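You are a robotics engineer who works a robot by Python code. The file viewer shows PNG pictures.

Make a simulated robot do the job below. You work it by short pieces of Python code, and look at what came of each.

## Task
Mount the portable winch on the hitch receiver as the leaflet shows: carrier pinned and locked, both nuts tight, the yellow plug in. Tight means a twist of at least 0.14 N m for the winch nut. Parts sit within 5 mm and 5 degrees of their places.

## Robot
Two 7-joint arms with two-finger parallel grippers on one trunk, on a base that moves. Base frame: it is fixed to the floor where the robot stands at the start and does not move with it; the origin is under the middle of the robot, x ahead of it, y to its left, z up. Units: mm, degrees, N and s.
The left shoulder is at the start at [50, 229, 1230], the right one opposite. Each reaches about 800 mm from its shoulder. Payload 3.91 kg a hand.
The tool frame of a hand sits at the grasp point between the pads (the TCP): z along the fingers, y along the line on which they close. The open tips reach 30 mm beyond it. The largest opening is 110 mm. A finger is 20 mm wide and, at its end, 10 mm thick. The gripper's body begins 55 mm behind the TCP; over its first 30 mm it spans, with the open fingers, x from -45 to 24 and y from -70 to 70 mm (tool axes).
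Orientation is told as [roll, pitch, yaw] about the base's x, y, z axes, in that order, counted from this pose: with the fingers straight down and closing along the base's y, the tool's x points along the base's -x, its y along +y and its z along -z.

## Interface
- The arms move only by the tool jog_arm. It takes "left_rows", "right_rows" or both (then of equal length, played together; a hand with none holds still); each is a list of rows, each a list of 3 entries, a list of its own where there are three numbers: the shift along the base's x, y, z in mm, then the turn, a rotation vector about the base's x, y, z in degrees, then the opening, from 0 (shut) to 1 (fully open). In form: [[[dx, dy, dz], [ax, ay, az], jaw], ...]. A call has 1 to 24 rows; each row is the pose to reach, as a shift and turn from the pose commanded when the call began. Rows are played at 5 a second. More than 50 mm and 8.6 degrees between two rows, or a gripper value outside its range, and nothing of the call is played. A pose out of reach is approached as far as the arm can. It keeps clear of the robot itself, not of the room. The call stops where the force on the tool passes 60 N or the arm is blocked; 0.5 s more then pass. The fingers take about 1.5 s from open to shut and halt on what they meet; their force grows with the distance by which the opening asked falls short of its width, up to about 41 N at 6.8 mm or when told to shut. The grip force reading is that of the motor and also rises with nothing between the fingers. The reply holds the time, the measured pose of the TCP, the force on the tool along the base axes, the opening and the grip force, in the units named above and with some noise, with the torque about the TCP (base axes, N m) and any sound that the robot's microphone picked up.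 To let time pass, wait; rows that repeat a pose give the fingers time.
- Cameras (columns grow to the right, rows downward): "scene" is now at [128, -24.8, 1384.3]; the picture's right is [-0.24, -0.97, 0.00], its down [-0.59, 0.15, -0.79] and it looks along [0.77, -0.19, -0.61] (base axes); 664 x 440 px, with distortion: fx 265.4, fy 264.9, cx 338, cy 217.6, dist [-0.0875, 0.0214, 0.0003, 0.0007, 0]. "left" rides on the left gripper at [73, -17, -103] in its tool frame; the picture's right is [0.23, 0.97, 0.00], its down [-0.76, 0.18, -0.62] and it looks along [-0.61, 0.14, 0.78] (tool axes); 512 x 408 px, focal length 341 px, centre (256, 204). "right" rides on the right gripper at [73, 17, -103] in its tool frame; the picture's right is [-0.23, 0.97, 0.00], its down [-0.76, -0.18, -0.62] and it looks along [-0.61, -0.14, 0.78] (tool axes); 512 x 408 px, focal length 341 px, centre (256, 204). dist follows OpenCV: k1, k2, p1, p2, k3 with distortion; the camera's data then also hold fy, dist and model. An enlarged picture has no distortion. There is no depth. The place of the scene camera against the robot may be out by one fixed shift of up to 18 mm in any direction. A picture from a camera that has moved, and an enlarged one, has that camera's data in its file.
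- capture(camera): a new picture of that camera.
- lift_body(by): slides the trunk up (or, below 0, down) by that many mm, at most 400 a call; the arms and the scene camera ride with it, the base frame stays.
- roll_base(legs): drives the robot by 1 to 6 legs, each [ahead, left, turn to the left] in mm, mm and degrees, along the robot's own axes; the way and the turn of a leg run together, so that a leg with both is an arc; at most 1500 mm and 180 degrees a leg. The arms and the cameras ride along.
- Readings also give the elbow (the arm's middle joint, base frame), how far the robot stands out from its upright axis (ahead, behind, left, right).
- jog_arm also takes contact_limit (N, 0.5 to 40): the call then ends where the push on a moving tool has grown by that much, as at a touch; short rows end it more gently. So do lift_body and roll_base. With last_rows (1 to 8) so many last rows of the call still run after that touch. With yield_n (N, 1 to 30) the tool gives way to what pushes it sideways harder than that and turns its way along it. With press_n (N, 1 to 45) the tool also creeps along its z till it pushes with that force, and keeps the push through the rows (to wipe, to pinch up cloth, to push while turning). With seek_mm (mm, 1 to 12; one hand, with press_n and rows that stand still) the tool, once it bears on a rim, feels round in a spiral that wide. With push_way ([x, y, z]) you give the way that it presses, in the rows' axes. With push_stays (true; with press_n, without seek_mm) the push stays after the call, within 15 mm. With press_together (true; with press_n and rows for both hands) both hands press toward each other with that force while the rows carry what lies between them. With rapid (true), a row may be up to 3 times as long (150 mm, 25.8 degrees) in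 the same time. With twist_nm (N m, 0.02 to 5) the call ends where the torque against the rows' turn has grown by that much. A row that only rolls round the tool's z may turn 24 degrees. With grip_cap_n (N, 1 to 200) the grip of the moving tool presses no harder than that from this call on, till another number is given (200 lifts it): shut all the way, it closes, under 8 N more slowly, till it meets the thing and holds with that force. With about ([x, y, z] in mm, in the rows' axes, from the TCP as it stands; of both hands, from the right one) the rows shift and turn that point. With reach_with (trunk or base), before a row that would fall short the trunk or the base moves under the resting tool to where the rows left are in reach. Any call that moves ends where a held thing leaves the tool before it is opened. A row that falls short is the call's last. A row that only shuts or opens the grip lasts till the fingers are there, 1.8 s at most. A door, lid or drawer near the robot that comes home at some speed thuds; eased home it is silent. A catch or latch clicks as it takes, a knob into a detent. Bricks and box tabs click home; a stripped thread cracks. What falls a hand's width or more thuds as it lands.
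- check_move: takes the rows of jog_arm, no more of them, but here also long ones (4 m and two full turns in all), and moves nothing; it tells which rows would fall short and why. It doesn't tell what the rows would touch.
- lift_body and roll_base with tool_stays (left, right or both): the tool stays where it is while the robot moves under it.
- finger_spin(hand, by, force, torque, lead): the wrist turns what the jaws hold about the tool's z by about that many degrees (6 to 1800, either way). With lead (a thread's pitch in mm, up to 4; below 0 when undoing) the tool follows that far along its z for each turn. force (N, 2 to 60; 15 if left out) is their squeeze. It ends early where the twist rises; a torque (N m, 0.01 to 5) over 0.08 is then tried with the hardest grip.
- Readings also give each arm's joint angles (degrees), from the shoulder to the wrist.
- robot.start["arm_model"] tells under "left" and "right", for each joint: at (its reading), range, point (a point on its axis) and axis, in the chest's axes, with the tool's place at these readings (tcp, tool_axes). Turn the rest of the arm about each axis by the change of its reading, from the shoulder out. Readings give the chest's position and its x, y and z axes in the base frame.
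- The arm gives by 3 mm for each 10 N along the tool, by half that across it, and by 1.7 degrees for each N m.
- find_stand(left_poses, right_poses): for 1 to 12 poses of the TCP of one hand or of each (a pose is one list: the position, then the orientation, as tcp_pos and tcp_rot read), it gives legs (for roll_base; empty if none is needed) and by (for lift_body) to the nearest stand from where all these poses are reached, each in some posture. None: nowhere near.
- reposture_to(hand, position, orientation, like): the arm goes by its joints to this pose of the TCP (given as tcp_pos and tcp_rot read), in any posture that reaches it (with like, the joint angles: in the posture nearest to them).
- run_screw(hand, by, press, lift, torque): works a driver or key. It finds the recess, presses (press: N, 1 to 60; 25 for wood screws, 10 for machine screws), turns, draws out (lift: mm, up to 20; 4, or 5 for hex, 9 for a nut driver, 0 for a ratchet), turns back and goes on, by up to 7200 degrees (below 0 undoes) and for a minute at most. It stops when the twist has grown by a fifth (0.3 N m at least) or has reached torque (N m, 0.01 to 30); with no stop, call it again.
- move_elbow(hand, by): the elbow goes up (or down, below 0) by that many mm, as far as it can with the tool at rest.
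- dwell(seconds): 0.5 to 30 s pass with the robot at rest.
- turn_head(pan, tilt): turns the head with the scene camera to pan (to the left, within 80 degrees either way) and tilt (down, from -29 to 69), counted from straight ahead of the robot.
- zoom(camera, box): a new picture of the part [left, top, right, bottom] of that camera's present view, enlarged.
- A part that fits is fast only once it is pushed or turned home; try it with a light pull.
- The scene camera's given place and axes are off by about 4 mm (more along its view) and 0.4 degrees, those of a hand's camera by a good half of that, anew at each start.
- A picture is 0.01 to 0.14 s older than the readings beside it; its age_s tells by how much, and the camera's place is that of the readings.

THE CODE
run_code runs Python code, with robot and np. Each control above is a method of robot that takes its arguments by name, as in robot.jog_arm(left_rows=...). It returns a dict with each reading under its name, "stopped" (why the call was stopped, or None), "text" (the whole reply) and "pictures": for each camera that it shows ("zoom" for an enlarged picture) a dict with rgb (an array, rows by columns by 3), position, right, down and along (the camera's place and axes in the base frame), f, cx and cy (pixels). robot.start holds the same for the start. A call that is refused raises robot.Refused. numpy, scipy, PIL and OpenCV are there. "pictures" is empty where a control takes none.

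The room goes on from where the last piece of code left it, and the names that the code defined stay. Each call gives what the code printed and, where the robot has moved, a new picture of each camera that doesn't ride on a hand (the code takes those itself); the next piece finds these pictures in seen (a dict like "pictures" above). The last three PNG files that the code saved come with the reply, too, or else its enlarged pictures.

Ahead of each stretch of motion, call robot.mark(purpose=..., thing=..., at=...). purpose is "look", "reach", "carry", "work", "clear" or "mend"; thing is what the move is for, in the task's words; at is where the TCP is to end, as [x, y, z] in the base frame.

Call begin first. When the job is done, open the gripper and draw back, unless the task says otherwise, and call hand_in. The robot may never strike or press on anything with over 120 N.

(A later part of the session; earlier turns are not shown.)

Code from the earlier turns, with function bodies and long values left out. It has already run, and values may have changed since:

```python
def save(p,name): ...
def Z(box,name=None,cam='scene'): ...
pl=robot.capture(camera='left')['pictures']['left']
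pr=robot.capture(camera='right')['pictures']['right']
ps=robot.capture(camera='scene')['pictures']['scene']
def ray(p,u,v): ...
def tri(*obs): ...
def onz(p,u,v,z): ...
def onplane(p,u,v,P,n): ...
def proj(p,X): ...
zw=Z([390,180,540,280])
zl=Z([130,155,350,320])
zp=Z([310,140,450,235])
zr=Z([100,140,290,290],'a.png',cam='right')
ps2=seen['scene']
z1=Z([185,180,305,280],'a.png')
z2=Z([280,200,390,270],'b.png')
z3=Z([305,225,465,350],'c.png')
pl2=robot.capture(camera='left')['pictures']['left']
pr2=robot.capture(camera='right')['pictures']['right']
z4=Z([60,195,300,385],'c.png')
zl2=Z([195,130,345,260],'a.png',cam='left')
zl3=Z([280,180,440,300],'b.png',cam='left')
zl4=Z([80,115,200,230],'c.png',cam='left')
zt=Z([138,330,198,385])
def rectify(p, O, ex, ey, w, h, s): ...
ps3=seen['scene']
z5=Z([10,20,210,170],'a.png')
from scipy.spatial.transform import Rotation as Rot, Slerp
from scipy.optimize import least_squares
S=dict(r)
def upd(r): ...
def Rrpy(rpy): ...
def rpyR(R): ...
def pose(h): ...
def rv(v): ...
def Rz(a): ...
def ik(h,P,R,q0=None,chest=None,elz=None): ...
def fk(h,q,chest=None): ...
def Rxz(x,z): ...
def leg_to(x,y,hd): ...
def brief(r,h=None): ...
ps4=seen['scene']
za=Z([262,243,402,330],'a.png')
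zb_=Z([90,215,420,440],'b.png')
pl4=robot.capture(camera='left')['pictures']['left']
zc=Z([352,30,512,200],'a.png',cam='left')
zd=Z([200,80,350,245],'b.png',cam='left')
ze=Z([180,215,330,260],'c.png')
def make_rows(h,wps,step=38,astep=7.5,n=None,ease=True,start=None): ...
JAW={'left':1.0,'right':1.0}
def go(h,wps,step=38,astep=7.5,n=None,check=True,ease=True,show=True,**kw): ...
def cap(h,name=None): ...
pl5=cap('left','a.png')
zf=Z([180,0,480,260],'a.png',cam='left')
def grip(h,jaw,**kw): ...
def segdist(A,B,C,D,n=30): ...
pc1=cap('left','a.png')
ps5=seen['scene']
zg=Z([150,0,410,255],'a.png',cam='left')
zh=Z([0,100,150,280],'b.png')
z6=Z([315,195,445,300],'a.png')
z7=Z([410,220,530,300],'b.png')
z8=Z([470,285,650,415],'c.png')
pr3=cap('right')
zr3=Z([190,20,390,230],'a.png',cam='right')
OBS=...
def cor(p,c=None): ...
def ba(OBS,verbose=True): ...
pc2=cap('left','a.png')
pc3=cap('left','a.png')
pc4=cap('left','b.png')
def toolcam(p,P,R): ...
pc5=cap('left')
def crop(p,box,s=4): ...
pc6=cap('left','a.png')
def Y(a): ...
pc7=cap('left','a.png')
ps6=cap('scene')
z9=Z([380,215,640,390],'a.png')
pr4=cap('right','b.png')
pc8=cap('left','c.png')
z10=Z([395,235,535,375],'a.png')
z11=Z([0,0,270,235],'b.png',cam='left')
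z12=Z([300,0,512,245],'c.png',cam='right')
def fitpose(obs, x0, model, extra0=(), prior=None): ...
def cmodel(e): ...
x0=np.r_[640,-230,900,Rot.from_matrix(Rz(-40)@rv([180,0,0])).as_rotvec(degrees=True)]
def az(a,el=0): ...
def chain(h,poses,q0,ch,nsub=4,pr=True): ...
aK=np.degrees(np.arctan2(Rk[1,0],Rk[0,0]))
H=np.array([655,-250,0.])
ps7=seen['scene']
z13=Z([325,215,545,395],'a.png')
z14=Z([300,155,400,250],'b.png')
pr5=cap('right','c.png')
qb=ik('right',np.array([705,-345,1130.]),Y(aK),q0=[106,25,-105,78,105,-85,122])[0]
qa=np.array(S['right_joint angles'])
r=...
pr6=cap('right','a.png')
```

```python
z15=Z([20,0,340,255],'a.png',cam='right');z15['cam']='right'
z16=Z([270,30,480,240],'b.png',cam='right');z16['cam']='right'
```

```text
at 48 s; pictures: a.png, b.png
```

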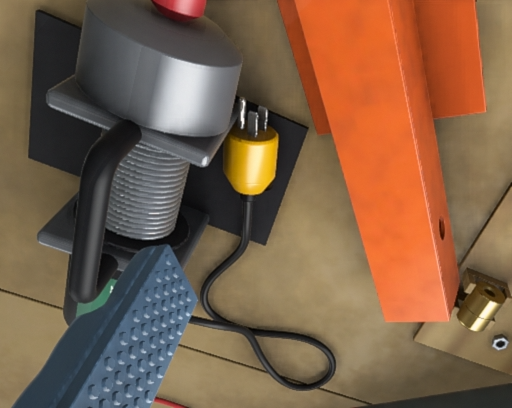

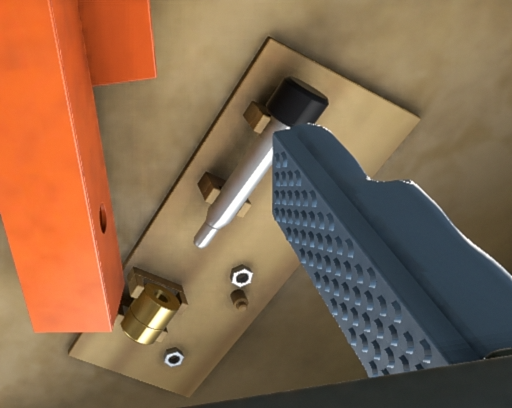

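```python
def add(n,*o): OBS.setdefault(n,[]).extend(o)
add('trayFL',(z16,269,38));add('trayBL',(z16,420,120));add('trayFR',(z16,69,352),(z15,415,338));add('trayBR',(z16,190,395),(z13,449,107))
add('nut1',(z16,241.5,277),(z11,266,357),(z13,349,33));add('nut2',(z16,174,357),(z11,171,382),(z13,420,54))
add('trayFL',(z11,390,215));add('trayFR',(z11,76,320))
add('wFL',(z15,38,11),(z13,252,346),(z12,153,64));add('wFR',(z15,29,157),(z13,390,406),(z12,23,155));add('wBL',(z15,307,127));add('whole1',(z13,321.5,356),(z12,97,131))
add('wBR',(z15,266,244),(pr5,269,104))
add('colFR',(z14,322,277));add('colFL',(z14,199,242));add('colBR',(z14,331,261));add('colBL',(z14,209,229));add('colbotR',(z14,321,374))
add('opTR',(z14,304,286));add('opTL',(z14,215,262));add('opBR',(z14,302,356));add('opBL',(z14,217,330))
add('baseFR',(z14,364,402));add('baseBR',(z14,466,220));add('baseFL',(z14,188,349));add('boltFR',(z14,353,369));add('boltBR',(z14,437,223))
add('sockG',(z14,381.5,65));add('sockS1',(z14,360,66));add('sockS2',(z14,367.5,56.5));add('rearR',(z14,431,103))
add('holeR',(z14,353.5,258),(z1,356,236),(zl2,167,235))
add('k_tipBR',(z10,442,35),(z11,116,336),(z13,394,53),(z16,113,332));add('k_tipBL',(z10,496,79),(z11,40,289),(z13,417,92),(z16,33,331))
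add('k_pFR',(z10,290,110),(z11,290,175),(z13,254,66),(z16,156,78));add('k_pFL',(z10,417,230),(z12,272,274),(z15,318,135))
add('k_pRR',(z10,138,247),(z13,87,96));add('k_pRL',(z10,274,403),(z12,437,15),(z13,114,205));add('k_rearBR',(z10,211,263),(z13,101,105));add('k_rearBL',(z10,273,333),(z13,112,151))
add('k_hole',(z11,172,245),(z16,103,218))
add('spL_rear',(z15,206,163),(z13,310,156),(z8,224,78));add('spL_front',(z15,49,97),(z8,327,219))
PT=ba(OBS)
```

```text
{'scene': array([ 3.4 , -4.56, -0.37, -0.23, -0.16,  0.45]), 'left': array([-5.34, -1.42, -0.27, -0.27,  0.08,  0.11]), 'right': array([-1.03, -0.74, -0.67, -0.04,  0.22, -0.32])}
baseFR [ 766.8 -222.1  869.5] [1.9, 1.5, 1.9, 0.4, 1.7]
baseBR [ 968.1 -233.2  866.2] [0.6, 1.0, 0.4, 1.6]
baseFL [ 773.  -105.4  871. ] [1.6, 2.7, 1.1, 1.2]
baseBL [ 972.8 -114.8  869. ] [0.8, 0.7, 0.3]
boltFR [ 788.7 -208.9  873.4] [0.5, 1.4, 2.3]
boltBR [ 946.1 -217.5  875.5] [0.5, 1.6, 1.7]
boltBL [ 953.4 -128.5  874.2] [0.5, 1.6, 0.5]
colFR [ 751.  -199.9  971.8] [1.0, 1.6, 1.9, 0.8, 1.7]
colFL [ 754.  -126.3  973.2] [0.4, 2.4, 2.3, 0.3, 1.1]
colBR [ 763.7 -200.   973.5] [0.2, 1.2, 1.0, 1.3, 1.2]
colBL [ 768.  -127.2  973.6] [0.6, 0.6, 0.9, 1.4, 1.8]
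colbotR [ 749.3 -199.6  901.1] [0.6, 0.9, 0.9, 0.9]
opTR [ 749.1 -190.3  964.4] [0.7, 1.5, 0.7, 1.6]
opTL [ 753.9 -136.8  962.1] [0.1, 2.5, 0.3, 2.2]
opBR [ 747.8 -189.4  913.5] [0.8, 2.0, 0.2, 1.1]
opBL [ 749.7 -136.5  914.9] [0.3, 1.7, 0.7, 1.0]
rearL [ 948.  -142.3  970.9] [0.8, 1.0]
rearR [ 947.5 -204.5  968.2] [0.2, 1.1, 0.6]
sockG [ 913.8 -179.5 1009.5] [0.8, 0.8, 0.9, 0.7]
sockS1 [ 908.3 -167.2 1009.4] [0.9, 0.6, 0.9, 0.6]
sockS2 [ 921.2 -168.  1009.2] [0.9, 0.7, 0.9, 0.6]
trayFL [ 839.1 -318.4  863.2] [0.3, 0.3, 0.2, 0.6, 2.1, 0.1, 0.8]
trayBL [ 949.7 -324.7  863.2] [1.6, 0.4, 0.6, 0.4, 1.2, 0.8]
trayFR [ 826.6 -568.4  861.2] [0.3, 0.8, 0.1, 0.7, 0.7, 0.6]
trayBR [ 937.6 -577.1  859.5] [1.6, 0.9, 0.2, 0.8, 73.5]
nut1 [ 906.4 -455.5  871.5] [0.6, 0.5, 0.4, 0.6, 0.6, 2.3]
nut2 [ 899.2 -537.6  870.4] [0.9, 0.5, 0.3, 0.5, 2.1]
whole1 [ 511.  -458.2  864.2] [0.6, 1.2, 0.6, 0.1, 1.4, 1.9, 2.5, 1.2]
whole2 [ 653.6 -463.9  873.5] [0.7, 1.1]
wFL [ 498.8 -405.5  862.5] [0.9, 0.8, 1.6, 0.2, 2.7, 0.1, 2.7, 0.1]
wFR [ 492.6 -508.7  862.6] [0.5, 1.2, 0.7, 1.5, 2.4, 0.4, 3.0, 0.8]
wBL [ 677.2 -413.6  864.6] [0.3, 2.0, 0.3]
cpn [846.4 122.1 912.3] [0.3, 0.8]
cpf [965.6 116.2 914.3] [0.1, 1.1, 2.1]
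cstud [907.2 141.4 930.3] [0.1, 1.1, 2.6]
ctn [874.6 -12.3 908.2] [0.0, 1.4, 1.3]
ctf [925.2 -15.9 907.5] [0.3, 0.2, 0.7]
lTR [ 673.1 -151.1 1125.7] [1.8, 1.7, 0.1, 1.0, 1.1]
lTL [ 674.6  271.  1127.6] [0.6, 0.9, 2.5]
lBR [ 520.4 -148.3  863. ] [0.7, 0.1, 0.6, 3.7]
lBL [519.4 270.  870.4] [0.7, 1.3, 1.9]
wBR [ 672.4 -519.7  859.9] [0.0, 0.0]
holeR [ 821.2 -196.9  932. ] [2.7, 0.2, 1.8]
k_tipBR [ 817.5 -490.3  931.4] [1.2, 0.5, 1.6, 0.9]
k_tipBL [ 775.1 -513.8  922.3] [0.8, 1.4, 0.7, 0.9]
k_pFR [ 780.5 -352.6  896.5] [0.8, 0.3, 0.6, 0.5]
k_pFL [ 685.7 -417.   862.7] [0.8, 1.0, 0.4]
k_pRR [ 670.7 -194.   900.4] [0.5, 0.7]
k_pRL [ 578.4 -258.4  866.8] [0.6, 0.4, 0.9]
k_rearBR [ 634.3 -223.7  938.3] [0.6, 0.9]
k_rearBL [ 594.6 -249.   926.9] [0.1, 0.1]
k_hole [ 783.9 -428.1  917. ] [0.3, 0.3]
spL_rear [ 629.2 -419.8  956.8] [0.8, 4.4, 0.3]
spL_front [ 547.3 -413.8  958.9] [0.8, 1.3]
at 48 s; pictures: none, as the robot has not moved
```

```python
OBS['trayBR']=[o for o in OBS['trayBR'] if o[0] is not z13];add('trayFR',(z13,449,107))
STANDS=[(0,0,0.0),(130,-267,-0.3),(264,-13,-25.0),(151,-403,21.3)]
for i,ps_ in enumerate([(ps,zl,zw,zp,pl,pr,zr),(ps2,z1,z2,z3,z4,zt,ps3,z5,pl2,zl2,zl3,zl4,pr2),(ps4,za,zb_,ze,ps5,zh,z6,z7,z8,pl4,zc,zd,pl5,zf,pc1,zg,pr3,zr3,pc2,pc3,pc4,pc5,pc6,pc7,pc8,ps6,z9,pr4,z10,z11,z12),(ps7,z13,z14,pr5,pr6,z15,z16)]):
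    for p in ps_: p['st']=i
CAL={'scene':np.zeros(6),'left':np.zeros(6),'right':np.zeros(6),'shift':np.zeros(3)}
def cor(p,C=None):
    C=CAL if C is None else C
    c=C[p['cam']];st=p.get('st',len(STANDS)-1)
    M=np.column_stack([p['right'],p['down'],p['along']]);U,_,Vt=np.linalg.svd(M);M=U@Vt
    q=dict(p);pos=np.array(p['position'])+M@c[:3];M2=M@rv(c[3:])
    if p['cam']=='scene': pos=pos+Rz(STANDS[st][2])@C['shift']
    if 'st%d'%st in C:
        e=C['st%d'%st];b=np.array([*STANDS[st][:2],0]);Re=Rz(e[2]);pos=b+Re@(pos-b)+[e[0],e[1],0];M2=Re@M2
    q['position']=pos;q['right'],q['down'],q['along']=M2.T;return q
from scipy.sparse import lil_matrix
def ba(OBS,verbose=True,stands=False,commit=True):
    names=[n for n in OBS if len(OBS[n])>1]
    sig={'scene':np.array([3,3,5,.4,.4,.4]),'left':np.array([2,2,3,.25,.25,.25]),'right':np.array([2,2,3,.25,.25,.25]),'shift':np.array([8,8,8.])}
    if stands:
        for i in range(len(STANDS)-1): sig['st%d'%i]=np.array([stands,stands,stands*0.08])
    keys=list(sig);idx=np.cumsum([0]+[len(sig[k]) for k in keys])
    pics={id(p):p for n in names for p,u,v in OBS[n]}
    loc={}
    for n in names:
        for j,(p,u,v) in enumerate(OBS[n]):
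            q=dict(p);q.update(position=np.zeros(3),right=np.array([1.,0,0]),down=np.array([0,1.,0]),along=np.array([0,0,1.]));loc[n,j]=ray(q,u,v)[1]
    def res(x,det=False):
        C={k:x[idx[i]:idx[i+1]] for i,k in enumerate(keys)};e=[];D={};PT={}
        cc={}
        for k,p in pics.items(): q=cor(p,C);cc[k]=(q['position'],np.column_stack([q['right'],q['down'],q['along']]))
        for n in names:
            O=np.array([cc[id(p)][0] for p,u,v in OBS[n]]);Dd=np.array([cc[id(p)][1]@loc[n,j] for j,(p,u,v) in enumerate(OBS[n])]);f=np.array([p['f'] for p,u,v in OBS[n]])
            Ms=np.eye(3)-Dd[:,:,None]*Dd[:,None,:];X=np.linalg.solve(Ms.sum(0),np.einsum('nij,nj->i',Ms,O))
            dist=np.linalg.norm(X-O,axis=1);s=np.hypot(0.3+dist*0.0008,dist/f*0.9);w=1/s**2
            X=np.linalg.solve((Ms*w[:,None,None]).sum(0),np.einsum('nij,nj,n->i',Ms,O,w));ee=np.einsum('nij,nj->ni',Ms,X-O)
            e.extend((ee/s[:,None]).ravel());D[n]=np.linalg.norm(ee,axis=1).round(1);PT[n]=X.round(1)
        for k in keys: e.extend(C[k]/sig[k])
        return (D,PT,C) if det else np.array(e)
    s=least_squares(res,np.concatenate([CAL.get(k,np.zeros(len(sig[k]))) for k in keys]),loss='soft_l1',diff_step=None)
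    D,PT,C=res(s.x,True)
    if commit: CAL.clear();CAL.update(C)
    print('cost',round(s.cost,1),{k:C[k].round(2).tolist() for k in keys})
    if verbose:
        for n in (names if verbose is True else verbose): print(n,PT[n],D[n])
    return PT
sel=['baseFR','colFR','colFL','opBR','sockG','trayFL','nut1','whole1','wFL','k_tipBR','k_pFR','k_pRL','cpn']
PT=ba(OBS,sel,commit=False)
PT=ba(OBS,sel,stands=4,commit=False)
```

```text
cost 104.0 {'scene': [3.79, -0.19, 5.53, -0.3, -0.29, 0.39], 'left': [-6.2, -2.11, -2.02, -0.37, 0.26, 0.09], 'right': [-1.85, -0.39, -2.05, -0.02, 0.29, -0.41], 'shift': [-3.75, -0.69, 9.77]}
baseFR [ 767.4 -221.5  868.3] [1.8 1.3 1.7 0.4 1.6]
colFR [ 751.1 -199.2  971.5] [1.2 1.7 1.7 0.7 1.5]
colFL [ 754.3 -125.3  972.4] [0.6 2.3 1.9 0.4 1.1]
opBR [ 748.2 -189.   912.6] [0.9 1.6 0.3 1.2]
sockG [ 914.6 -178.6 1009.6] [0.6 0.8 0.6 0.7]
trayFL [ 838.9 -317.8  863.4] [0.4 0.2 0.3 1.4 2.1 0.2 1. ]
nut1 [ 906.5 -455.2  871.7] [0.9 0.1 0.3 0.5 0.5 1.7]
whole1 [ 510.  -458.6  865.5] [0.3 1.1 1.3 0.4 1.5 2.2 1.5 1.3]
wFL [ 497.8 -405.8  863.6] [1.1 0.7 2.3 0.6 2.8 0.4 1.7 0.3]
k_tipBR [ 817.5 -490.4  931.7] [0.7 0.6 1.  0.8]
k_pFR [ 780.2 -352.5  896.5] [0.3 0.4 0.3 0.4]
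k_pRL [ 577.5 -258.2  866.8] [0.5 0.  0.6]
cpn [845.8 123.3 913.4] [0.4 1.1]
cost 51.8 {'scene': [-0.93, -3.58, 6.78, -0.18, 0.21, 0.46], 'left': [-1.99, -1.27, -1.72, -0.38, -0.33, 0.29], 'right': [0.14, -1.59, -4.01, -0.14, 0.05, -0.17], 'shift': [-5.57, 0.12, 6.16], 'st0': [0.07, 2.61, 0.14], 'st1': [0.18, 2.79, 0.06], 'st2': [0.06, 0.1, 0.06]}
baseFR [ 768.4 -220.5  868.9] [1.4 0.3 0.9 0.6 0.8]
colFR [ 752.4 -197.6  971.5] [0.9 0.7 0.8 0.5 0.2]
colFL [ 756.3 -123.7  972. ] [0.5 0.9 1.1 0.2 0.5]
opBR [ 750.5 -187.3  911.8] [0.9 0.5 0.2 0.3]
sockG [ 916.9 -178.4 1008.8] [0.3 0.4 0.2 0.3]
trayFL [ 839.4 -316.7  864.6] [0.1 0.8 0.4 0.7 0.8 0.2 1. ]
nut1 [ 906.7 -454.7  872.8] [0.2 0.1 0.9 0.5 0.4 0.4]
whole1 [ 510.2 -455.4  866.3] [0.5 0.1 0.4 0.4 0.8 1.7 0.4 1.2]
wFL [ 498.5 -402.9  863.6] [0.9 0.6 1.  0.6 2.3 0.5 1.  0.6]
k_tipBR [ 818.1 -490.3  931.6] [0.7 0.6 0.7 0.6]
k_pFR [ 781.5 -351.6  896. ] [0.2 0.4 1.  0.3]
k_pRL [ 579.4 -256.2  865.6] [0.5 0.3 0.7]
cpn [848.3 123.3 912.3] [0.  0.1]
at 48 s; pictures: none, as the robot has not moved
```

```python
PT=ba(OBS,['spL_rear','spL_front','k_hole','holeR'],stands=4)
obs=[(p,n[2:],u,v) for n in OBS if n.startswith('k_') and n!='k_hole' for p,u,v in OBS[n]]
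Pk,Rk,ex,err=fitpose(obs,x0,cmodel,[191,133,119,5],prior=lambda x:[x[9]-5])
print(Pk.round(1),Rk.round(3),ex.round(1),err.max(),'hole',(Rk.T@(PT['k_hole']-Pk)).round(1))
aK=np.degrees(np.arctan2(Rk[1,0],Rk[0,0]));Gk=Pk+Rk@[136,0,47.4];print(aK,Gk)
lean=np.array([Rk[0,1],Rk[1,1],0]);lean/=np.linalg.norm(lean)
Gxy=np.array([Gk[0],Gk[1],0])
r=go('right',[(Gxy+lean*4+[0,0,1010],Y(aK),0.9),(Gxy+lean*4+[0,0,985],Y(aK),0.9)],step=32)
pr7=cap('right','a.png');pr7['cam']='right'
```

```text
cost 51.8 {'scene': [-0.93, -3.58, 6.78, -0.18, 0.21, 0.46], 'left': [-1.99, -1.27, -1.72, -0.38, -0.33, 0.29], 'right': [0.14, -1.59, -4.01, -0.14, 0.05, -0.17], 'shift': [-5.57, 0.12, 6.16], 'st0': [0.07, 2.61, 0.14], 'st1': [0.18, 2.79, 0.06], 'st2': [0.06, 0.1, 0.06]}
spL_rear [ 628.7 -417.1  958.3] [1.2 2.4 0. ]
spL_front [ 546.7 -411.   960.6] [0.5 0.8]
k_hole [ 783.9 -427.   917.7] [0.3 0.3]
holeR [ 824.1 -194.6  930.7] [1.1 0.1 0.9]
[ 621.2 -229.3  906.3] [[ 0.559 -0.8    0.219]
 [-0.829 -0.535  0.162]
 [-0.012 -0.272 -0.962]] [191.3 133.  119.    5. ] 2.9 hole [254.7 -27.5  -7.4]
-56.02432747466098 [ 707.57903983 -334.39965246  858.98279023]
7 rows
t 49.7
stopped: None
right pos [703.7, -336.9, 983.8] rot [-0.2, 0.0, -55.9] F [0.0, -0.5, -0.6] M [0.0, -0.02, 0.03] open 99.6 grip 0.0 q [94.5, 25.9, -108.0, 77.5, 97.7, -75.5, 127.1] elbow [589.2, -603.2, 1246.7]
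right joints allow a turn about the tool's z of: [40.0, -300.0]
base [151.1, -402.3, 21.3] chest [151.8, -404.3, 1232.2]
at 50 s; pictures: scene, a.png
```

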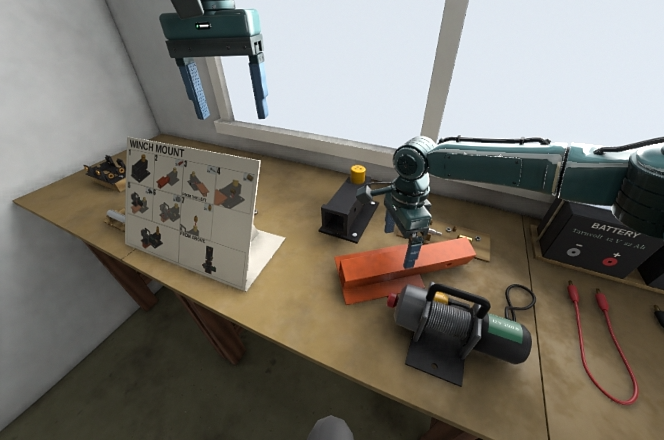

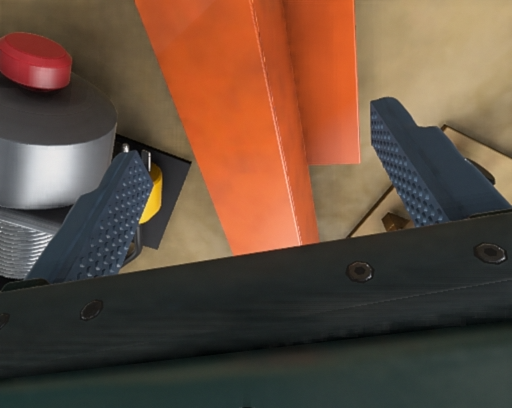

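```python
r=go('right',[(Gxy+lean*4+[0,0,931],Y(aK),0.9)],step=20)
if r['stopped'] is None:
    d=list(-lean*4)
    r=upd(robot.jog_arm(right_rows=[[list(-lean*2),[0,0,0],0.75],[d,[0,0,0],0.6],[d,[0,0,0],0.52]]));JAW['right']=0.52;brief(r,'right')
pr8=cap('right','a.png');pr8['cam']='right'
Z([325,205,485,325],'b.png')
```

```text
4 rows
t 51.0
stopped: None
right pos [704.5, -335.9, 932.4] rot [-0.2, -0.1, -55.9] F [-0.4, 0.8, 0.0] M [0.01, 0.0, -0.03] open 99.6 grip 0.0 q [90.3, 24.0, -110.9, 74.4, 96.1, -70.2, 126.4] elbow [594.0, -595.9, 1224.6]
right joints allow a turn about the tool's z of: [50.0, -290.0]
base [151.1, -402.3, 21.3] chest [151.1, -403.6, 1230.0]
t 52.0
stopped: None
right pos [707.8, -334.0, 932.1] rot [0.1, -0.2, -55.8] F [0.6, -0.1, 0.5] M [0.02, 0.0, 0.03] open 57.2 grip 0.2 q [89.9, 23.4, -110.7, 73.2, 96.0, -70.3, 125.9] elbow [591.3, -590.8, 1222.0]
right joints allow a turn about the tool's z of: [50.0, -290.0]
base [151.1, -402.3, 21.3] chest [150.9, -403.7, 1230.1]
at 53 s; pictures: scene, a.png, b.png
```

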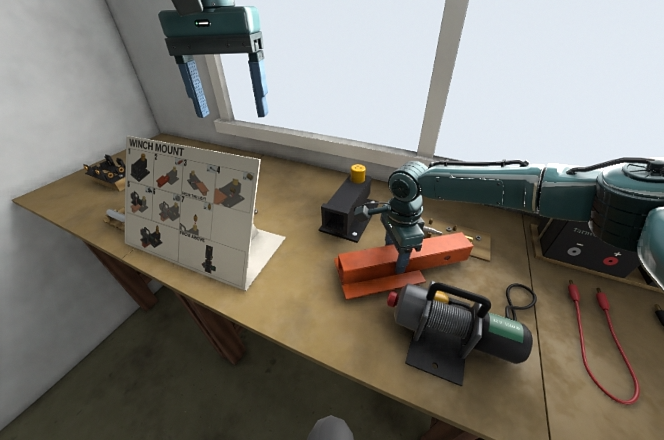

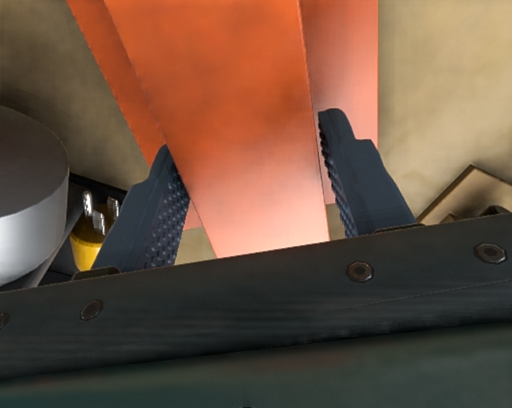

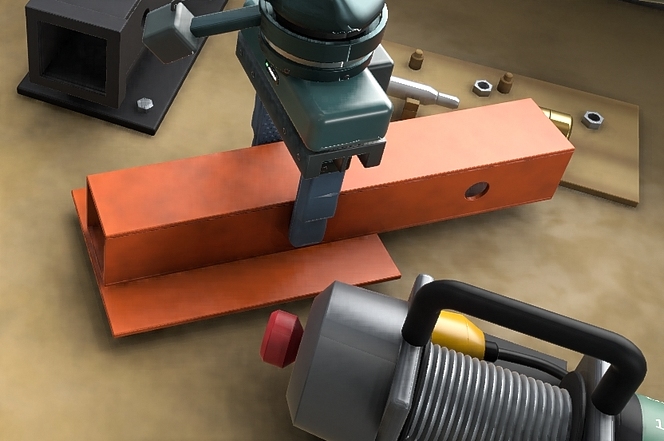

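```python
r=upd(robot.jog_arm(right_rows=[[[0,0,-7],[0,0,0],0.52],[[0,0,-14],[0,0,0],0.52]],contact_limit=6));brief(r,'right')
r=grip('right',0)
pr9=cap('right','a.png');pr9['cam']='right';Pr9,Rr9=pose('right')
r=upd(robot.jog_arm(right_rows=[[[0,0,5],[0,0,0],0],[[0,0,12],[0,0,0],0],[[0,0,18],[0,0,0],0]]));brief(r,'right')
pr10=cap('right','b.png');pr10['cam']='right'
```

```text
t 53.5
stopped: None
right pos [709.1, -332.9, 918.4] rot [0.1, -0.2, -55.8] F [-0.6, 1.3, -0.1] M [0.03, -0.01, 0.01] open 57.2 grip 0.0 q [88.4, 22.9, -110.9, 72.0, 95.2, -69.2, 125.5] elbow [591.3, -586.9, 1214.8]
right joints allow a turn about the tool's z of: [50.0, -290.0]
base [151.1, -402.3, 21.3] chest [151.2, -403.6, 1230.1]
t 54.6
stopped: None
right pos [708.7, -333.2, 918.4] rot [0.1, -0.2, -55.8] F [-1.4, 0.1, 0.9] M [0.02, 0.0, 0.02] open 50.7 grip 40.1 q [88.4, 23.0, -110.9, 72.1, 95.2, -69.2, 125.6] elbow [591.3, -586.9, 1214.8]
right joints allow a turn about the tool's z of: [50.0, -290.0]
base [151.1, -402.3, 21.3] chest [151.1, -403.6, 1230.1]
t 55.7
stopped: None
right pos [708.7, -333.7, 934.0] rot [-0.2, 0.0, -56.0] F [0.7, 0.3, -19.3] M [0.11, 0.07, 0.01] open 50.7 grip 41.2 q [89.9, 24.0, -109.9, 73.8, 95.7, -70.9, 126.0] elbow [594.6, -592.8, 1218.7]
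right joints allow a turn about the tool's z of: [50.0, -290.0]
base [151.1, -402.3, 21.3] chest [154.2, -403.3, 1229.4]
at 56 s; pictures: scene, a.png, b.png
```

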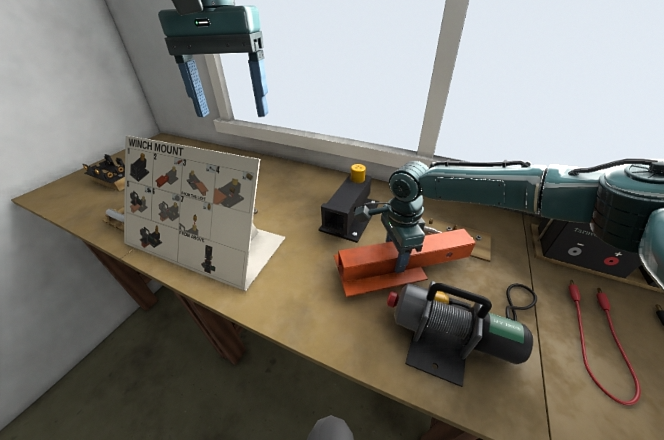

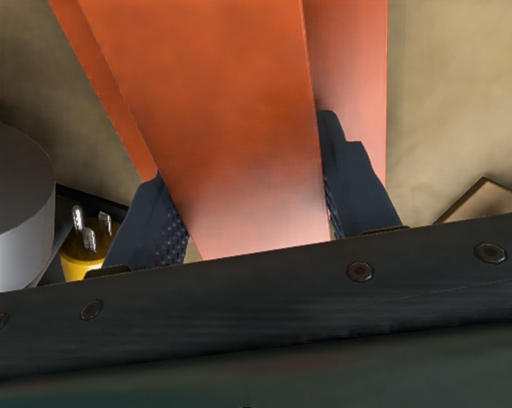

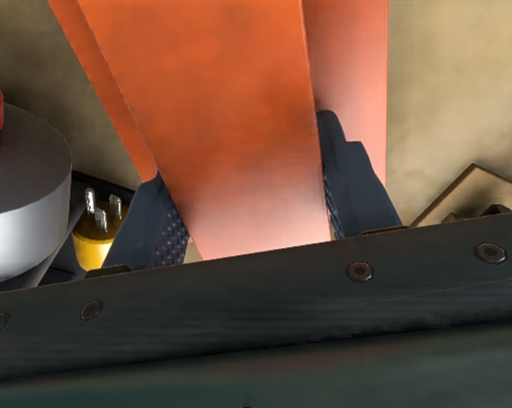

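```python
A=110;RH=Rxz([0,0,1],az(A));PH=H+[0,0,1058]-10*az(A)
Pn,Rn=pose('right');slp=Slerp([0,1],Rot.from_matrix([Rn,RH]))
wp=[(Pn+[-2,3,60],slp(0.04).as_matrix(),0),([692,-310,1060],slp(0.35).as_matrix(),0),([668,-272,1072],slp(0.8).as_matrix(),0),(PH,RH,0)]
rows=make_rows('right',wp,step=30,astep=6.5);print(len(rows),robot.check_move(right_rows=rows)['text'])
q=None
for row in rows[1::2]+[rows[-1]]:
    P=Pn+row[0];R=rv(row[1])@Rn;o=ik('right',P,R,q0=q);q=o[0]
    cs=np.array([P+R@np.array([-188.3,y,z]) for y in(-25,25) for z in(-15,35)])
    print(P.round(),cs[cs[:,2].argmin()].round(),o)
```

```text
19 every row is in reach
[ 708. -332.  970.] [ 833. -474.  931.] (array([  93.,   25., -108.,   76.,   98.,  -74.,  126.]), 0.0, array([ 594., -602., 1238.]), array([ 711., -336., 1160.]))
[ 706. -330. 1003.] [ 787. -497.  951.] (array([  95.,   27., -105.,   77.,  101.,  -75.,  125.]), 0.0, array([ 593., -613., 1249.]), array([ 714., -344., 1192.]))
[ 701. -323. 1035.] [ 773. -482.  952.] (array([  95.,   31., -100.,   79.,  107.,  -74.,  123.]), 0.0, array([ 591., -635., 1250.]), array([ 723., -366., 1219.]))
[ 693. -311. 1059.] [ 748. -448.  934.] (array([ 92.,  36., -93.,  80., 116., -70., 120.]), 0.0, array([ 588., -660., 1234.]), array([ 733., -397., 1224.]))
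[ 685. -299. 1066.] [ 720. -406.  909.] (array([ 85.,  39., -87.,  81., 124., -64., 115.]), 0.0, array([ 584., -676., 1209.]), array([ 739., -419., 1203.]))
[ 677. -285. 1070.] [ 691. -357.  892.] (array([ 78.,  41., -81.,  81., 132., -58., 109.]), 0.0, array([ 577., -685., 1179.]), array([ 740., -432., 1172.]))
[ 669. -274. 1072.] [ 665. -312.  883.] (array([ 70.,  41., -75.,  81., 140., -55., 102.]), 0.0, array([ 570., -689., 1148.]), array([ 737., -439., 1139.]))
[ 664. -267. 1069.] [ 645. -276.  877.] (array([ 63.,  39., -70.,  81., 146., -53.,  95.]), 0.0, array([ 560., -687., 1120.]), array([ 732., -441., 1105.]))
[ 660. -262. 1062.] [ 630. -248.  872.] (array([ 57.,  38., -65.,  79., 151., -53.,  89.]), 0.0, array([ 550., -682., 1094.]), array([ 726., -439., 1073.]))
[ 658. -259. 1058.] [ 623. -235.  870.] (array([ 54.,  36., -63.,  78., 154., -53.,  87.]), 0.0, array([ 545., -679., 1082.]), array([ 723., -438., 1058.]))
at 56 s; pictures: scene
```

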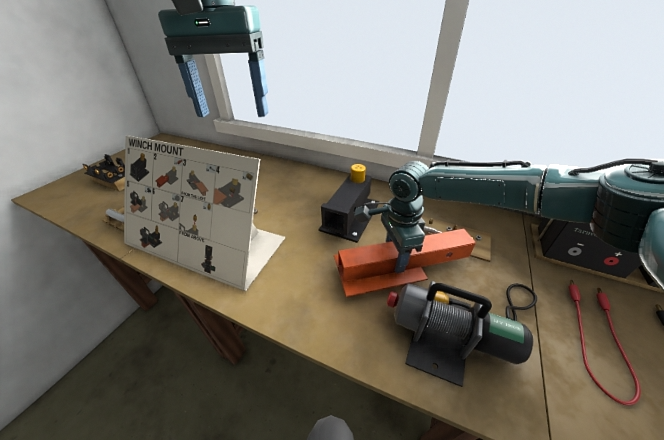

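```python
robot.mark(purpose='mend',thing='carrier',at=[658,-259,1049])
r=upd(robot.jog_arm(right_rows=rows));brief(r,'right')
if r['stopped'] is None:
    r=upd(robot.jog_arm(right_rows=[[[0,0,-k],[0,0,0],0] for k in (4,7,9,11,13,15)],contact_limit=9));brief(r,'right')
pr11=cap('right','a.png');pr11['cam']='right';pl11=cap('left','b.png');pl11['cam']='left'
```

```text
t 59.9
stopped: None
right pos [658.6, -260.6, 1055.7] rot [-20.7, 89.4, -91.0] F [-0.6, -0.1, -21.1] M [-0.47, -0.18, -0.04] open 50.7 grip 41.4 q [47.8, 33.5, -53.0, 78.0, 142.7, -56.1, 92.6] elbow [530.2, -669.2, 1060.4]
right joints allow a turn about the tool's z of: [90.0, -280.0]
base [151.2, -402.3, 21.3] chest [153.1, -403.5, 1231.1]
t 61.5
stopped: stopped in row 5 (right hand): the force on the tool changed by as much as was asked; the commanded pose now lies on the row's line, as far along as the tool got
right pos [658.9, -259.6, 1051.6] rot [6.0, 89.4, -64.5] F [0.5, -1.9, -15.6] M [-0.34, -0.14, 0.02] open 50.7 grip 40.7 q [46.2, 32.4, -50.7, 77.4, 140.5, -57.2, 92.8] elbow [526.9, -669.3, 1055.5]
right joints allow a turn about the tool's z of: [90.0, -280.0]
stopped in row 5 (right hand): the force on the tool changed by as much as was asked; the commanded pose now lies on the row's line, as far along as the tool got
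base [151.1, -402.3, 21.3] chest [152.8, -402.6, 1231.6]
at 61 s; pictures: scene, a.png, b.png
```

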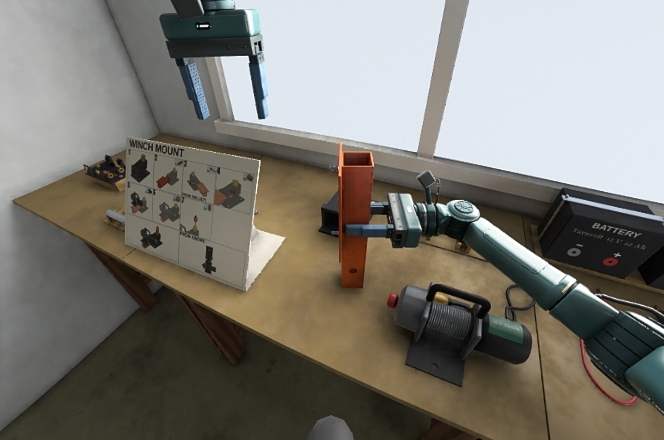

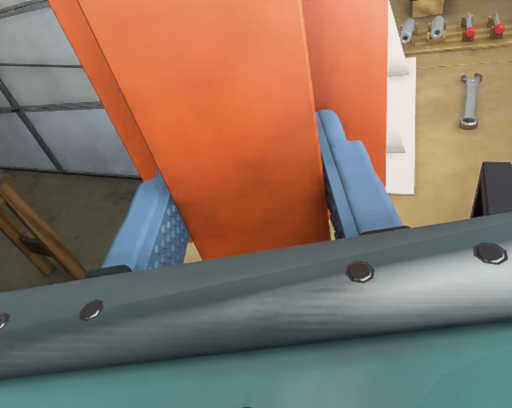

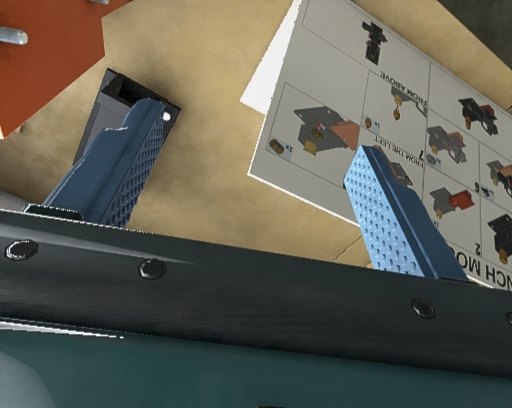

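```python
ps8=seen['scene'];ps8['cam']='scene'
z17=Z([305,135,425,215],'a.png');z17['cam']='scene'
Pr,Rr_=pose('right')
# carrier pose from the right hand
Rk=np.column_stack([-Rr_[:,0],np.cross(Rr_[:,2],-Rr_[:,0]),Rr_[:,2]]);Pk=Pr+Rr_@[136,0,10]
M=cmodel([191.3,133,119,5])
for n in('pRtL','pRtR','rearBL','rearBR'): print(n,(Pk+Rk@M[n]).round(1),proj(cor(z17),Pk+Rk@M[n]))
print(Rk.round(3))
RLp=Rxz(az(A+90),Rk[:,0]);RLp=Rxz(np.cross(Rk[:,2],RLp[:,2]),RLp[:,2]);print(rpyR(RLp),RLp.round(2))
Gl=Pk+Rk@[50,0,2.5]+RLp[:,0]*16.5;print(Gl)
```

```text
pRtL [ 588.7 -240.1 1187.1] [202.4 219. ]
pRtR [ 700.9 -200.4 1187.2] [206.6  31.9]
rearBL [ 639.5 -281.3 1187.7] [399.6 156.5]
rearBR [ 687.4 -264.4 1187.8] [384.5  77.2]
[[ 0.005 -0.943 -0.334]
 [-0.009 -0.334  0.943]
 [-1.    -0.001 -0.01 ]]
[-0.59671338 -0.06271594 19.50032658] [[-0.94 -0.33  0.  ]
 [-0.33  0.94 -0.01]
 [-0.   -0.01 -1.  ]]
[ 638.78645696 -252.51265079 1137.44704344]
at 61 s; pictures: a.png
```

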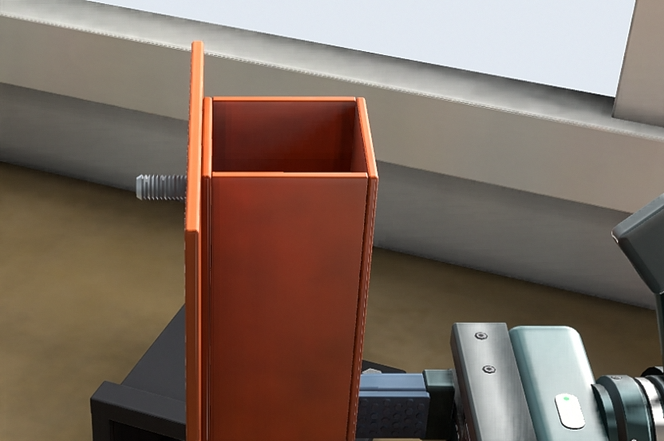

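```python
robot.mark(purpose='mend',thing='carrier',at=list(Gl))
hov=Gl-RLp[:,2]*100+az(A)*2
r=go('left',[(hov+[-8,25,18],RLp,0.78),(hov,RLp,0.78)],step=30)
pl12=cap('left','a.png');pl12['cam']='left';Pl12,Rl12=pose('left')
z18=Z([305,115,425,215],'b.png');z18['cam']='scene'
```

```text
8 rows
t 64.1
stopped: None
left pos [636.4, -249.2, 1238.2] rot [-0.4, 0.0, 19.4] F [0.2, -0.3, 0.3] M [0.01, -0.01, 0.01] open 84.9 grip 0.0 q [122.3, -2.1, -107.6, 54.7, 126.8, -94.5, 51.5] elbow [373.4, -102.0, 1389.4]
left joints allow a turn about the tool's z of: [230.0, -130.0]
base [151.1, -402.3, 21.3] chest [152.7, -402.6, 1231.4]
at 64 s; pictures: scene, a.png, b.png
```

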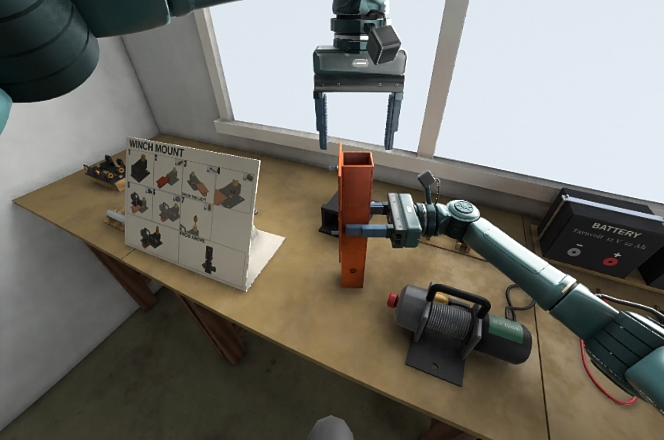

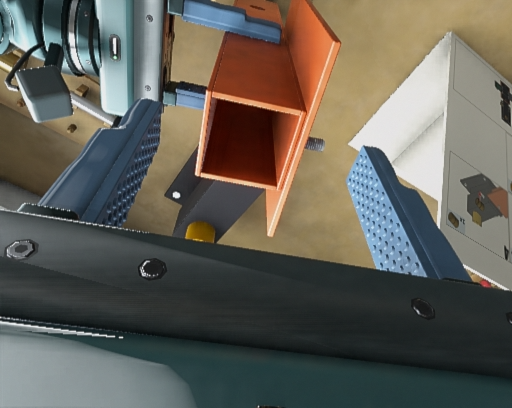

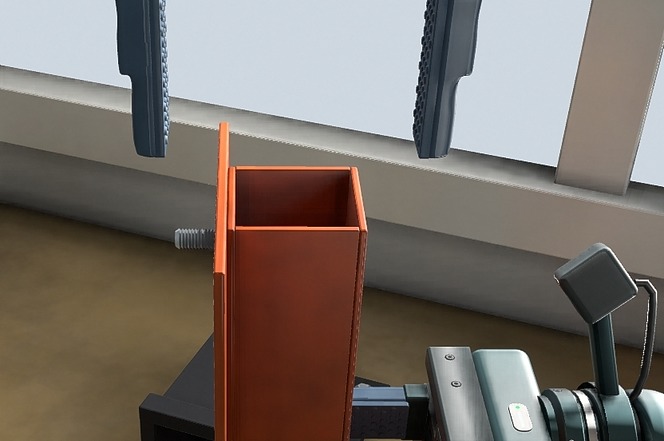

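```python
z19=Z([130,0,430,245],'a.png',cam='left');z19['cam']='left'
```

```text
at 64 s; pictures: a.png
```

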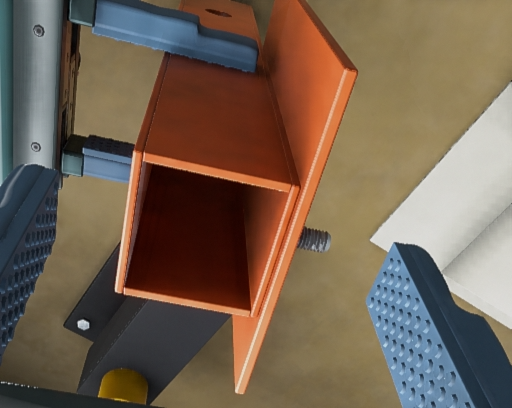

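```python
def cm2(e=None):
    M=cmodel([191.3,133,119,5]);M['studR']=np.array([22.5,0,47.4]);M['studF']=np.array([169.5,0,47.4]);M['holeL']=np.array([255.5,25.4,0]);M['holeR']=np.array([255.5,-25.4,0]);return M
obsL=[(z19,'pRtL',357,71),(z19,'pRtR',244,393),(z19,'rearBL',133,151),(z19,'rearBR',116,292),(z19,'rearTL',299,187),(z19,'studR',330,242),(z19,'holeL',217,13)]
obsS=[(z18,'pRtL',214,272),(z18,'pRtR',220,122),(z18,'rearBL',367,231),(z18,'rearBR',357,167),(z18,'studR',175,239)]
xk=np.r_[Pk,Rot.from_matrix(Rk).as_rotvec(degrees=True)]
for ob in (obsL,obsL+obsS):
    P_,R_,_,err=fitpose(ob,xk,cm2)
    print(P_.round(1),Rot.from_matrix(R_@Rk.T).as_rotvec(degrees=True).round(2),err)
    print(' in tool',(Rl12.T@(P_-Pl12)).round(1),(Rl12.T@R_).round(3).tolist(),'stud',(Rl12.T@(P_+R_@cm2()['studR']-Pl12)).round(1))
tc=toolcam(z19,Pl12,Rl12)
for X in ([10,42.5,30],[-10,42.5,30],[10,-42.5,30],[-10,-42.5,30]): print(X,proj(tc,X))
print(Pk, Rl12.T@(Pk-Pl12))
for y in (42.5,-42.5): print(proj(cor(z18),Pl12+Rl12@[10,y,30]))
```

```text
[ 652.5 -248.2 1181.3] [ 0.27 -0.09 -0.21] [0.8 1.  0.3 1.4 0.6 0.9 0.3]
 in tool [-15.5  -4.1  56.9] [[-0.004, 1.0, -0.002], [0.001, 0.002, 1.0], [1.0, 0.004, -0.001]] stud [-15.7  43.4  79.4]
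[ 651.8 -246.8 1183.2] [ 0.06 -0.13 -0.28] [2.9 2.1 1.4 1.9 2.7 1.6 1.  2.5 2.7 3.3 3.5 3.3]
 in tool [-15.3  -2.4  55. ] [[-0.004, 1.0, -0.003], [-0.003, 0.003, 1.0], [1.0, 0.004, 0.003]] stud [-15.5  44.9  77.6]
[10, 42.5, 30] [387.9 246.8]
[-10, 42.5, 30] [359.8 306.1]
[10, -42.5, 30] [ 66.3 180. ]
[-10, -42.5, 30] [ 62.  249.3]
[ 654.94904835 -248.88864903 1187.48839885] [-17.59930137  -5.51342573  50.75132859]
[178.3 163.1]
[424.8 163.3]
at 64 s; pictures: none, as the robot has not moved
```

```python
P_,R_,_,err=fitpose(obsL,xk,cm2)
Gl=Pl12+Rl12@[1.0,-1.2,105.5]
r=go('left',[(Gl-RLp[:,2]*60,RLp,0.85),(Gl,RLp,0.85)],step=22)
pl13=cap('left','a.png');pl13['cam']='left';Pl13,Rl13=pose('left')
z20=Z([305,115,425,215],'b.png');z20['cam']='scene'
```

```text
6 rows
t 65.7
stopped: None
left pos [635.1, -253.5, 1131.9] rot [-0.6, -0.2, 19.4] F [-0.1, -1.0, 0.2] M [0.03, 0.02, -0.01] open 93.7 grip 0.1 q [115.2, 0.8, -112.7, 67.2, 122.3, -80.6, 57.0] elbow [386.6, -81.4, 1357.7]
left joints allow a turn about the tool's z of: [230.0, -130.0]
base [151.1, -402.3, 21.3] chest [154.0, -402.3, 1232.6]
at 66 s; pictures: scene, a.png, b.png
```

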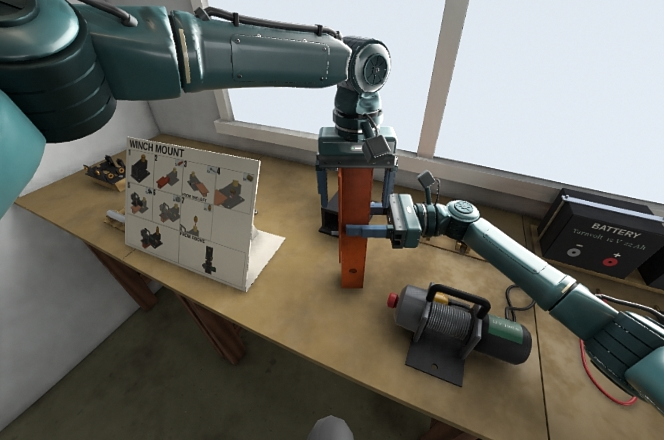

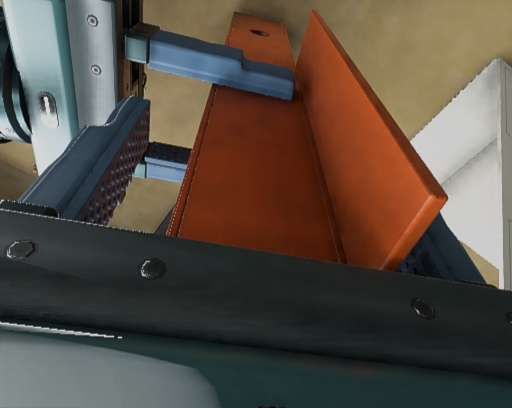

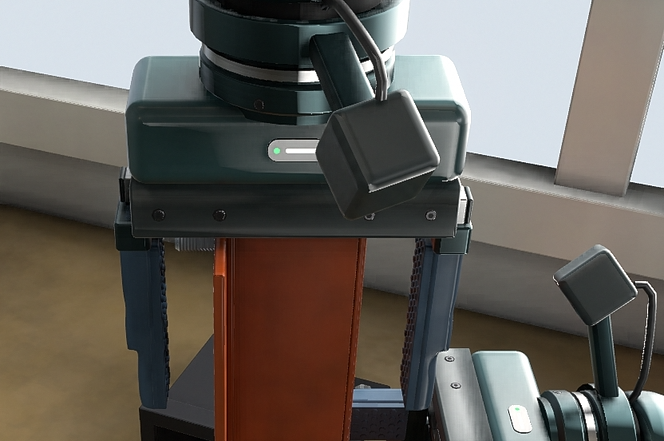

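```python
tc=toolcam(pl13,Pl13,Rl13)
print(onplane(tc,447,197,[0,0,-49.5],[0,0,1]),onplane(tc,447,197,[0,27.5,0],[0,1,0]))
r=upd(robot.jog_arm(left_rows=[[[0,0,0],[0,0,0],0]]));JAW['left']=0;brief(r)
pl14=cap('left','a.png');pl14['cam']='left';Pl14,Rl14=pose('left')
z21=Z([305,115,425,215],'b.png');z21['cam']='scene'
```

```text
[ 40.   31.3 -49.5] [ 42.6  27.5 -54. ]
t 67.3
stopped: None
left pos [635.5, -253.1, 1132.3] rot [-0.5, 0.0, 19.5] F [-1.5, 0.0, 0.6] M [0.2, 0.15, -0.04] open 54.7 grip 40.6 q [115.1, 0.6, -112.6, 66.7, 122.3, -81.1, 56.9] elbow [389.0, -82.1, 1355.3]
right pos [659.0, -259.3, 1051.7] rot [-0.4, 89.5, -70.8] F [1.0, -0.4, -14.7] M [-0.53, -0.22, 0.0] open 50.7 grip 40.5 q [46.2, 32.3, -50.7, 77.3, 140.5, -57.2, 92.8] elbow [525.5, -664.9, 1055.8]
left joints allow a turn about the tool's z of: [230.0, -130.0]
base [151.1, -402.3, 21.3] chest [154.0, -402.3, 1232.6]
at 67 s; pictures: scene, a.png, b.png
```

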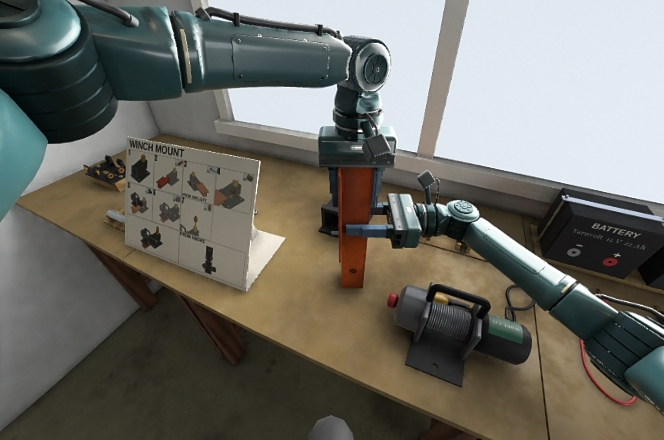

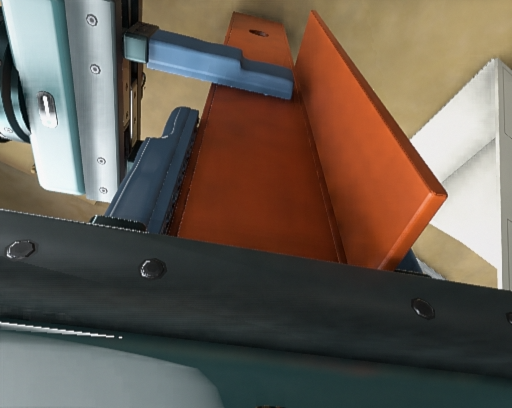

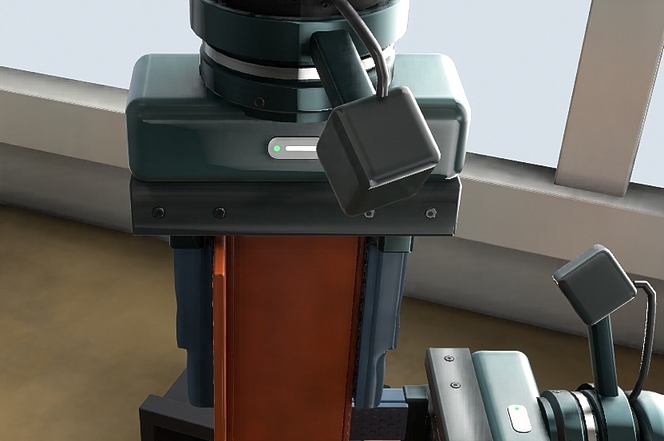

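```python
CAMT={'left':dict(position=np.array([73.,-17,-103]),right=np.array([0.2287,0.9735,0]),down=np.array([-0.7621,0.1793,-0.6221]),along=np.array([-0.6057,0.1419,0.7829])),
      'right':dict(position=np.array([73.,17,-103]),right=np.array([-0.2287,0.9735,0]),down=np.array([-0.7621,-0.1793,-0.6221]),along=np.array([-0.6057,-0.1419,0.7829]))}
def vcam(h,P,R):
    c=CAMT[h];return dict(position=np.array(P)+R@c['position'],right=R@c['right'],down=R@c['down'],along=R@c['along'],f=340.8,cx=256,cy=204)
for n in('opTR','opTL','opBR','opBL','colFR','colFL','holeR'): print(n,PT[n])
mouth=(PT['opTR']+PT['opTL']+PT['opBR']+PT['opBL'])/4;print(mouth)
for P,yaw,tl in (([790,-420,1080],108,30),([780,-400,1070],108,38),([770,-400,1060],100,40)):
    R=rv(tl*az(yaw-90))@Y(yaw);c=vcam('right',P,R)
    print(P,R[:,2].round(2),[proj(c,X) for X in (mouth,PT['holeR'],mouth-[60,0,0])])
    Pr,Rr_=pose('right')
    wp=[(Pr-Rr_[:,2]*75,Rr_,0.75),(np.array(P,float),R,0.5)]
    print(robot.check_move(right_rows=[[list(w[0]-Pr),list(Rot.from_matrix(w[1]@Rr_.T).as_rotvec(degrees=True)),w[2]] for w in wp])['text'])
    chain('right',[(w[0],w[1]) for w in wp],S['right_joint angles'],None,nsub=8)
```

```text
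opTR [ 751.6 -187.6  963.3]
opTL [ 756.6 -134.2  960.8]
opBR [ 750.5 -187.3  911.8]
opBL [ 752.6 -133.8  913.1]
colFR [ 752.4 -197.6  971.5]
colFL [ 756.3 -123.7  972. ]
holeR [ 824.1 -194.6  930.7]
[ 752.825 -160.725  937.25 ]
[790, -420, 1080] [-0.15  0.48 -0.87] [array([249. , 172.9]), array([188.7, 156.8]), array([295.9, 170.6])]
every row is in reach
   r [ 684. -330. 1052.] [ 44.  40. -47.  76. 145. -65.  90.] err 0 el [ 521. -706. 1064.] marg 19.0
   r [ 790. -420. 1080.] [ 80.  41. -67.  62. 103. -88. -66.] err 0 el [ 579. -685. 1196.] marg 27.0
[780, -400, 1070] [-0.19  0.59 -0.79] [array([236.2, 140.8]), array([169.1, 125.6]), array([286.5, 137.1])]
every row is in reach
   r [ 684. -330. 1052.] [ 44.  40. -47.  76. 145. -65.  90.] err 0 el [ 521. -706. 1064.] marg 19.0
   r [ 780. -400. 1070.] [ 70.  38. -52.  63.  99. -89. -66.] err 0 el [ 574. -677. 1156.] marg 26.0
[770, -400, 1060] [-0.11  0.63 -0.77] [array([255.9, 137.4]), array([186.9, 127.9]), array([307.9, 130.1])]
every row is in reach
   r [ 684. -330. 1052.] [ 44.  40. -47.  76. 145. -65.  90.] err 0 el [ 521. -706. 1064.] marg 19.0
   r [ 770. -400. 1060.] [ 64.  42. -50.  73.  98. -82. -56.] err 0 el [ 561. -702. 1139.] marg 33.0
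at 67 s; pictures: scene
```

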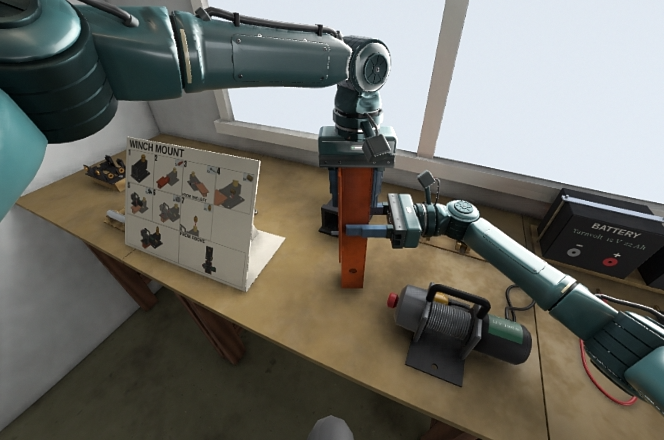

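```python
PW=np.array([785,-405,1050.]);RW=rv(35*az(15))@Y(105)
robot.mark(purpose='clear',thing='carrier',at=list(PW))
r=upd(robot.jog_arm(right_rows=[[[0,0,0],[0,0,0],0.7]]));JAW['right']=0.7;brief(r)
Pr,Rr_=pose('right')
r=go('right',[(Pr-Rr_[:,2]*75,Rr_,0.75),(PW,RW,1.0)],astep=8.2,step=40)
pr12=cap('right','a.png');pr12['cam']='right'
pl15=cap('left','b.png');pl15['cam']='left';Pl15,Rl15=pose('left');brief(r,'left')
```

```text
t 68.6
stopped: None
left pos [634.9, -253.2, 1132.3] rot [-0.5, -0.1, 19.5] F [1.0, 1.2, 0.5] M [0.2, 0.05, -0.01] open 54.7 grip 40.4 q [115.0, 0.7, -112.6, 66.8, 122.2, -80.9, 56.9] elbow [389.0, -82.1, 1355.3]
right pos [658.1, -260.3, 1051.8] rot [3.7, 89.4, -66.8] F [0.2, -0.3, -0.3] M [0.01, -0.04, -0.01] open 77.1 grip 0.0 q [46.2, 32.4, -50.7, 77.3, 140.4, -57.1, 93.0] elbow [525.5, -664.9, 1055.8]
right joints allow a turn about the tool's z of: [90.0, -280.0]
base [151.1, -402.3, 21.3] chest [152.0, -403.3, 1232.1]
Traceback (most recent call last):
  File "code66", line 6, in <module>
    r=go('right',[(Pr-Rr_[:,2]*75,Rr_,0.75),(PW,RW,1.0)],astep=8.2,step=40)
  File "code23", line 29, in go
    assert len(rows)<=24,len(rows)
           ^^^^^^^^^^^^^
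AssertionError: 44
at 69 s; pictures: scene
```

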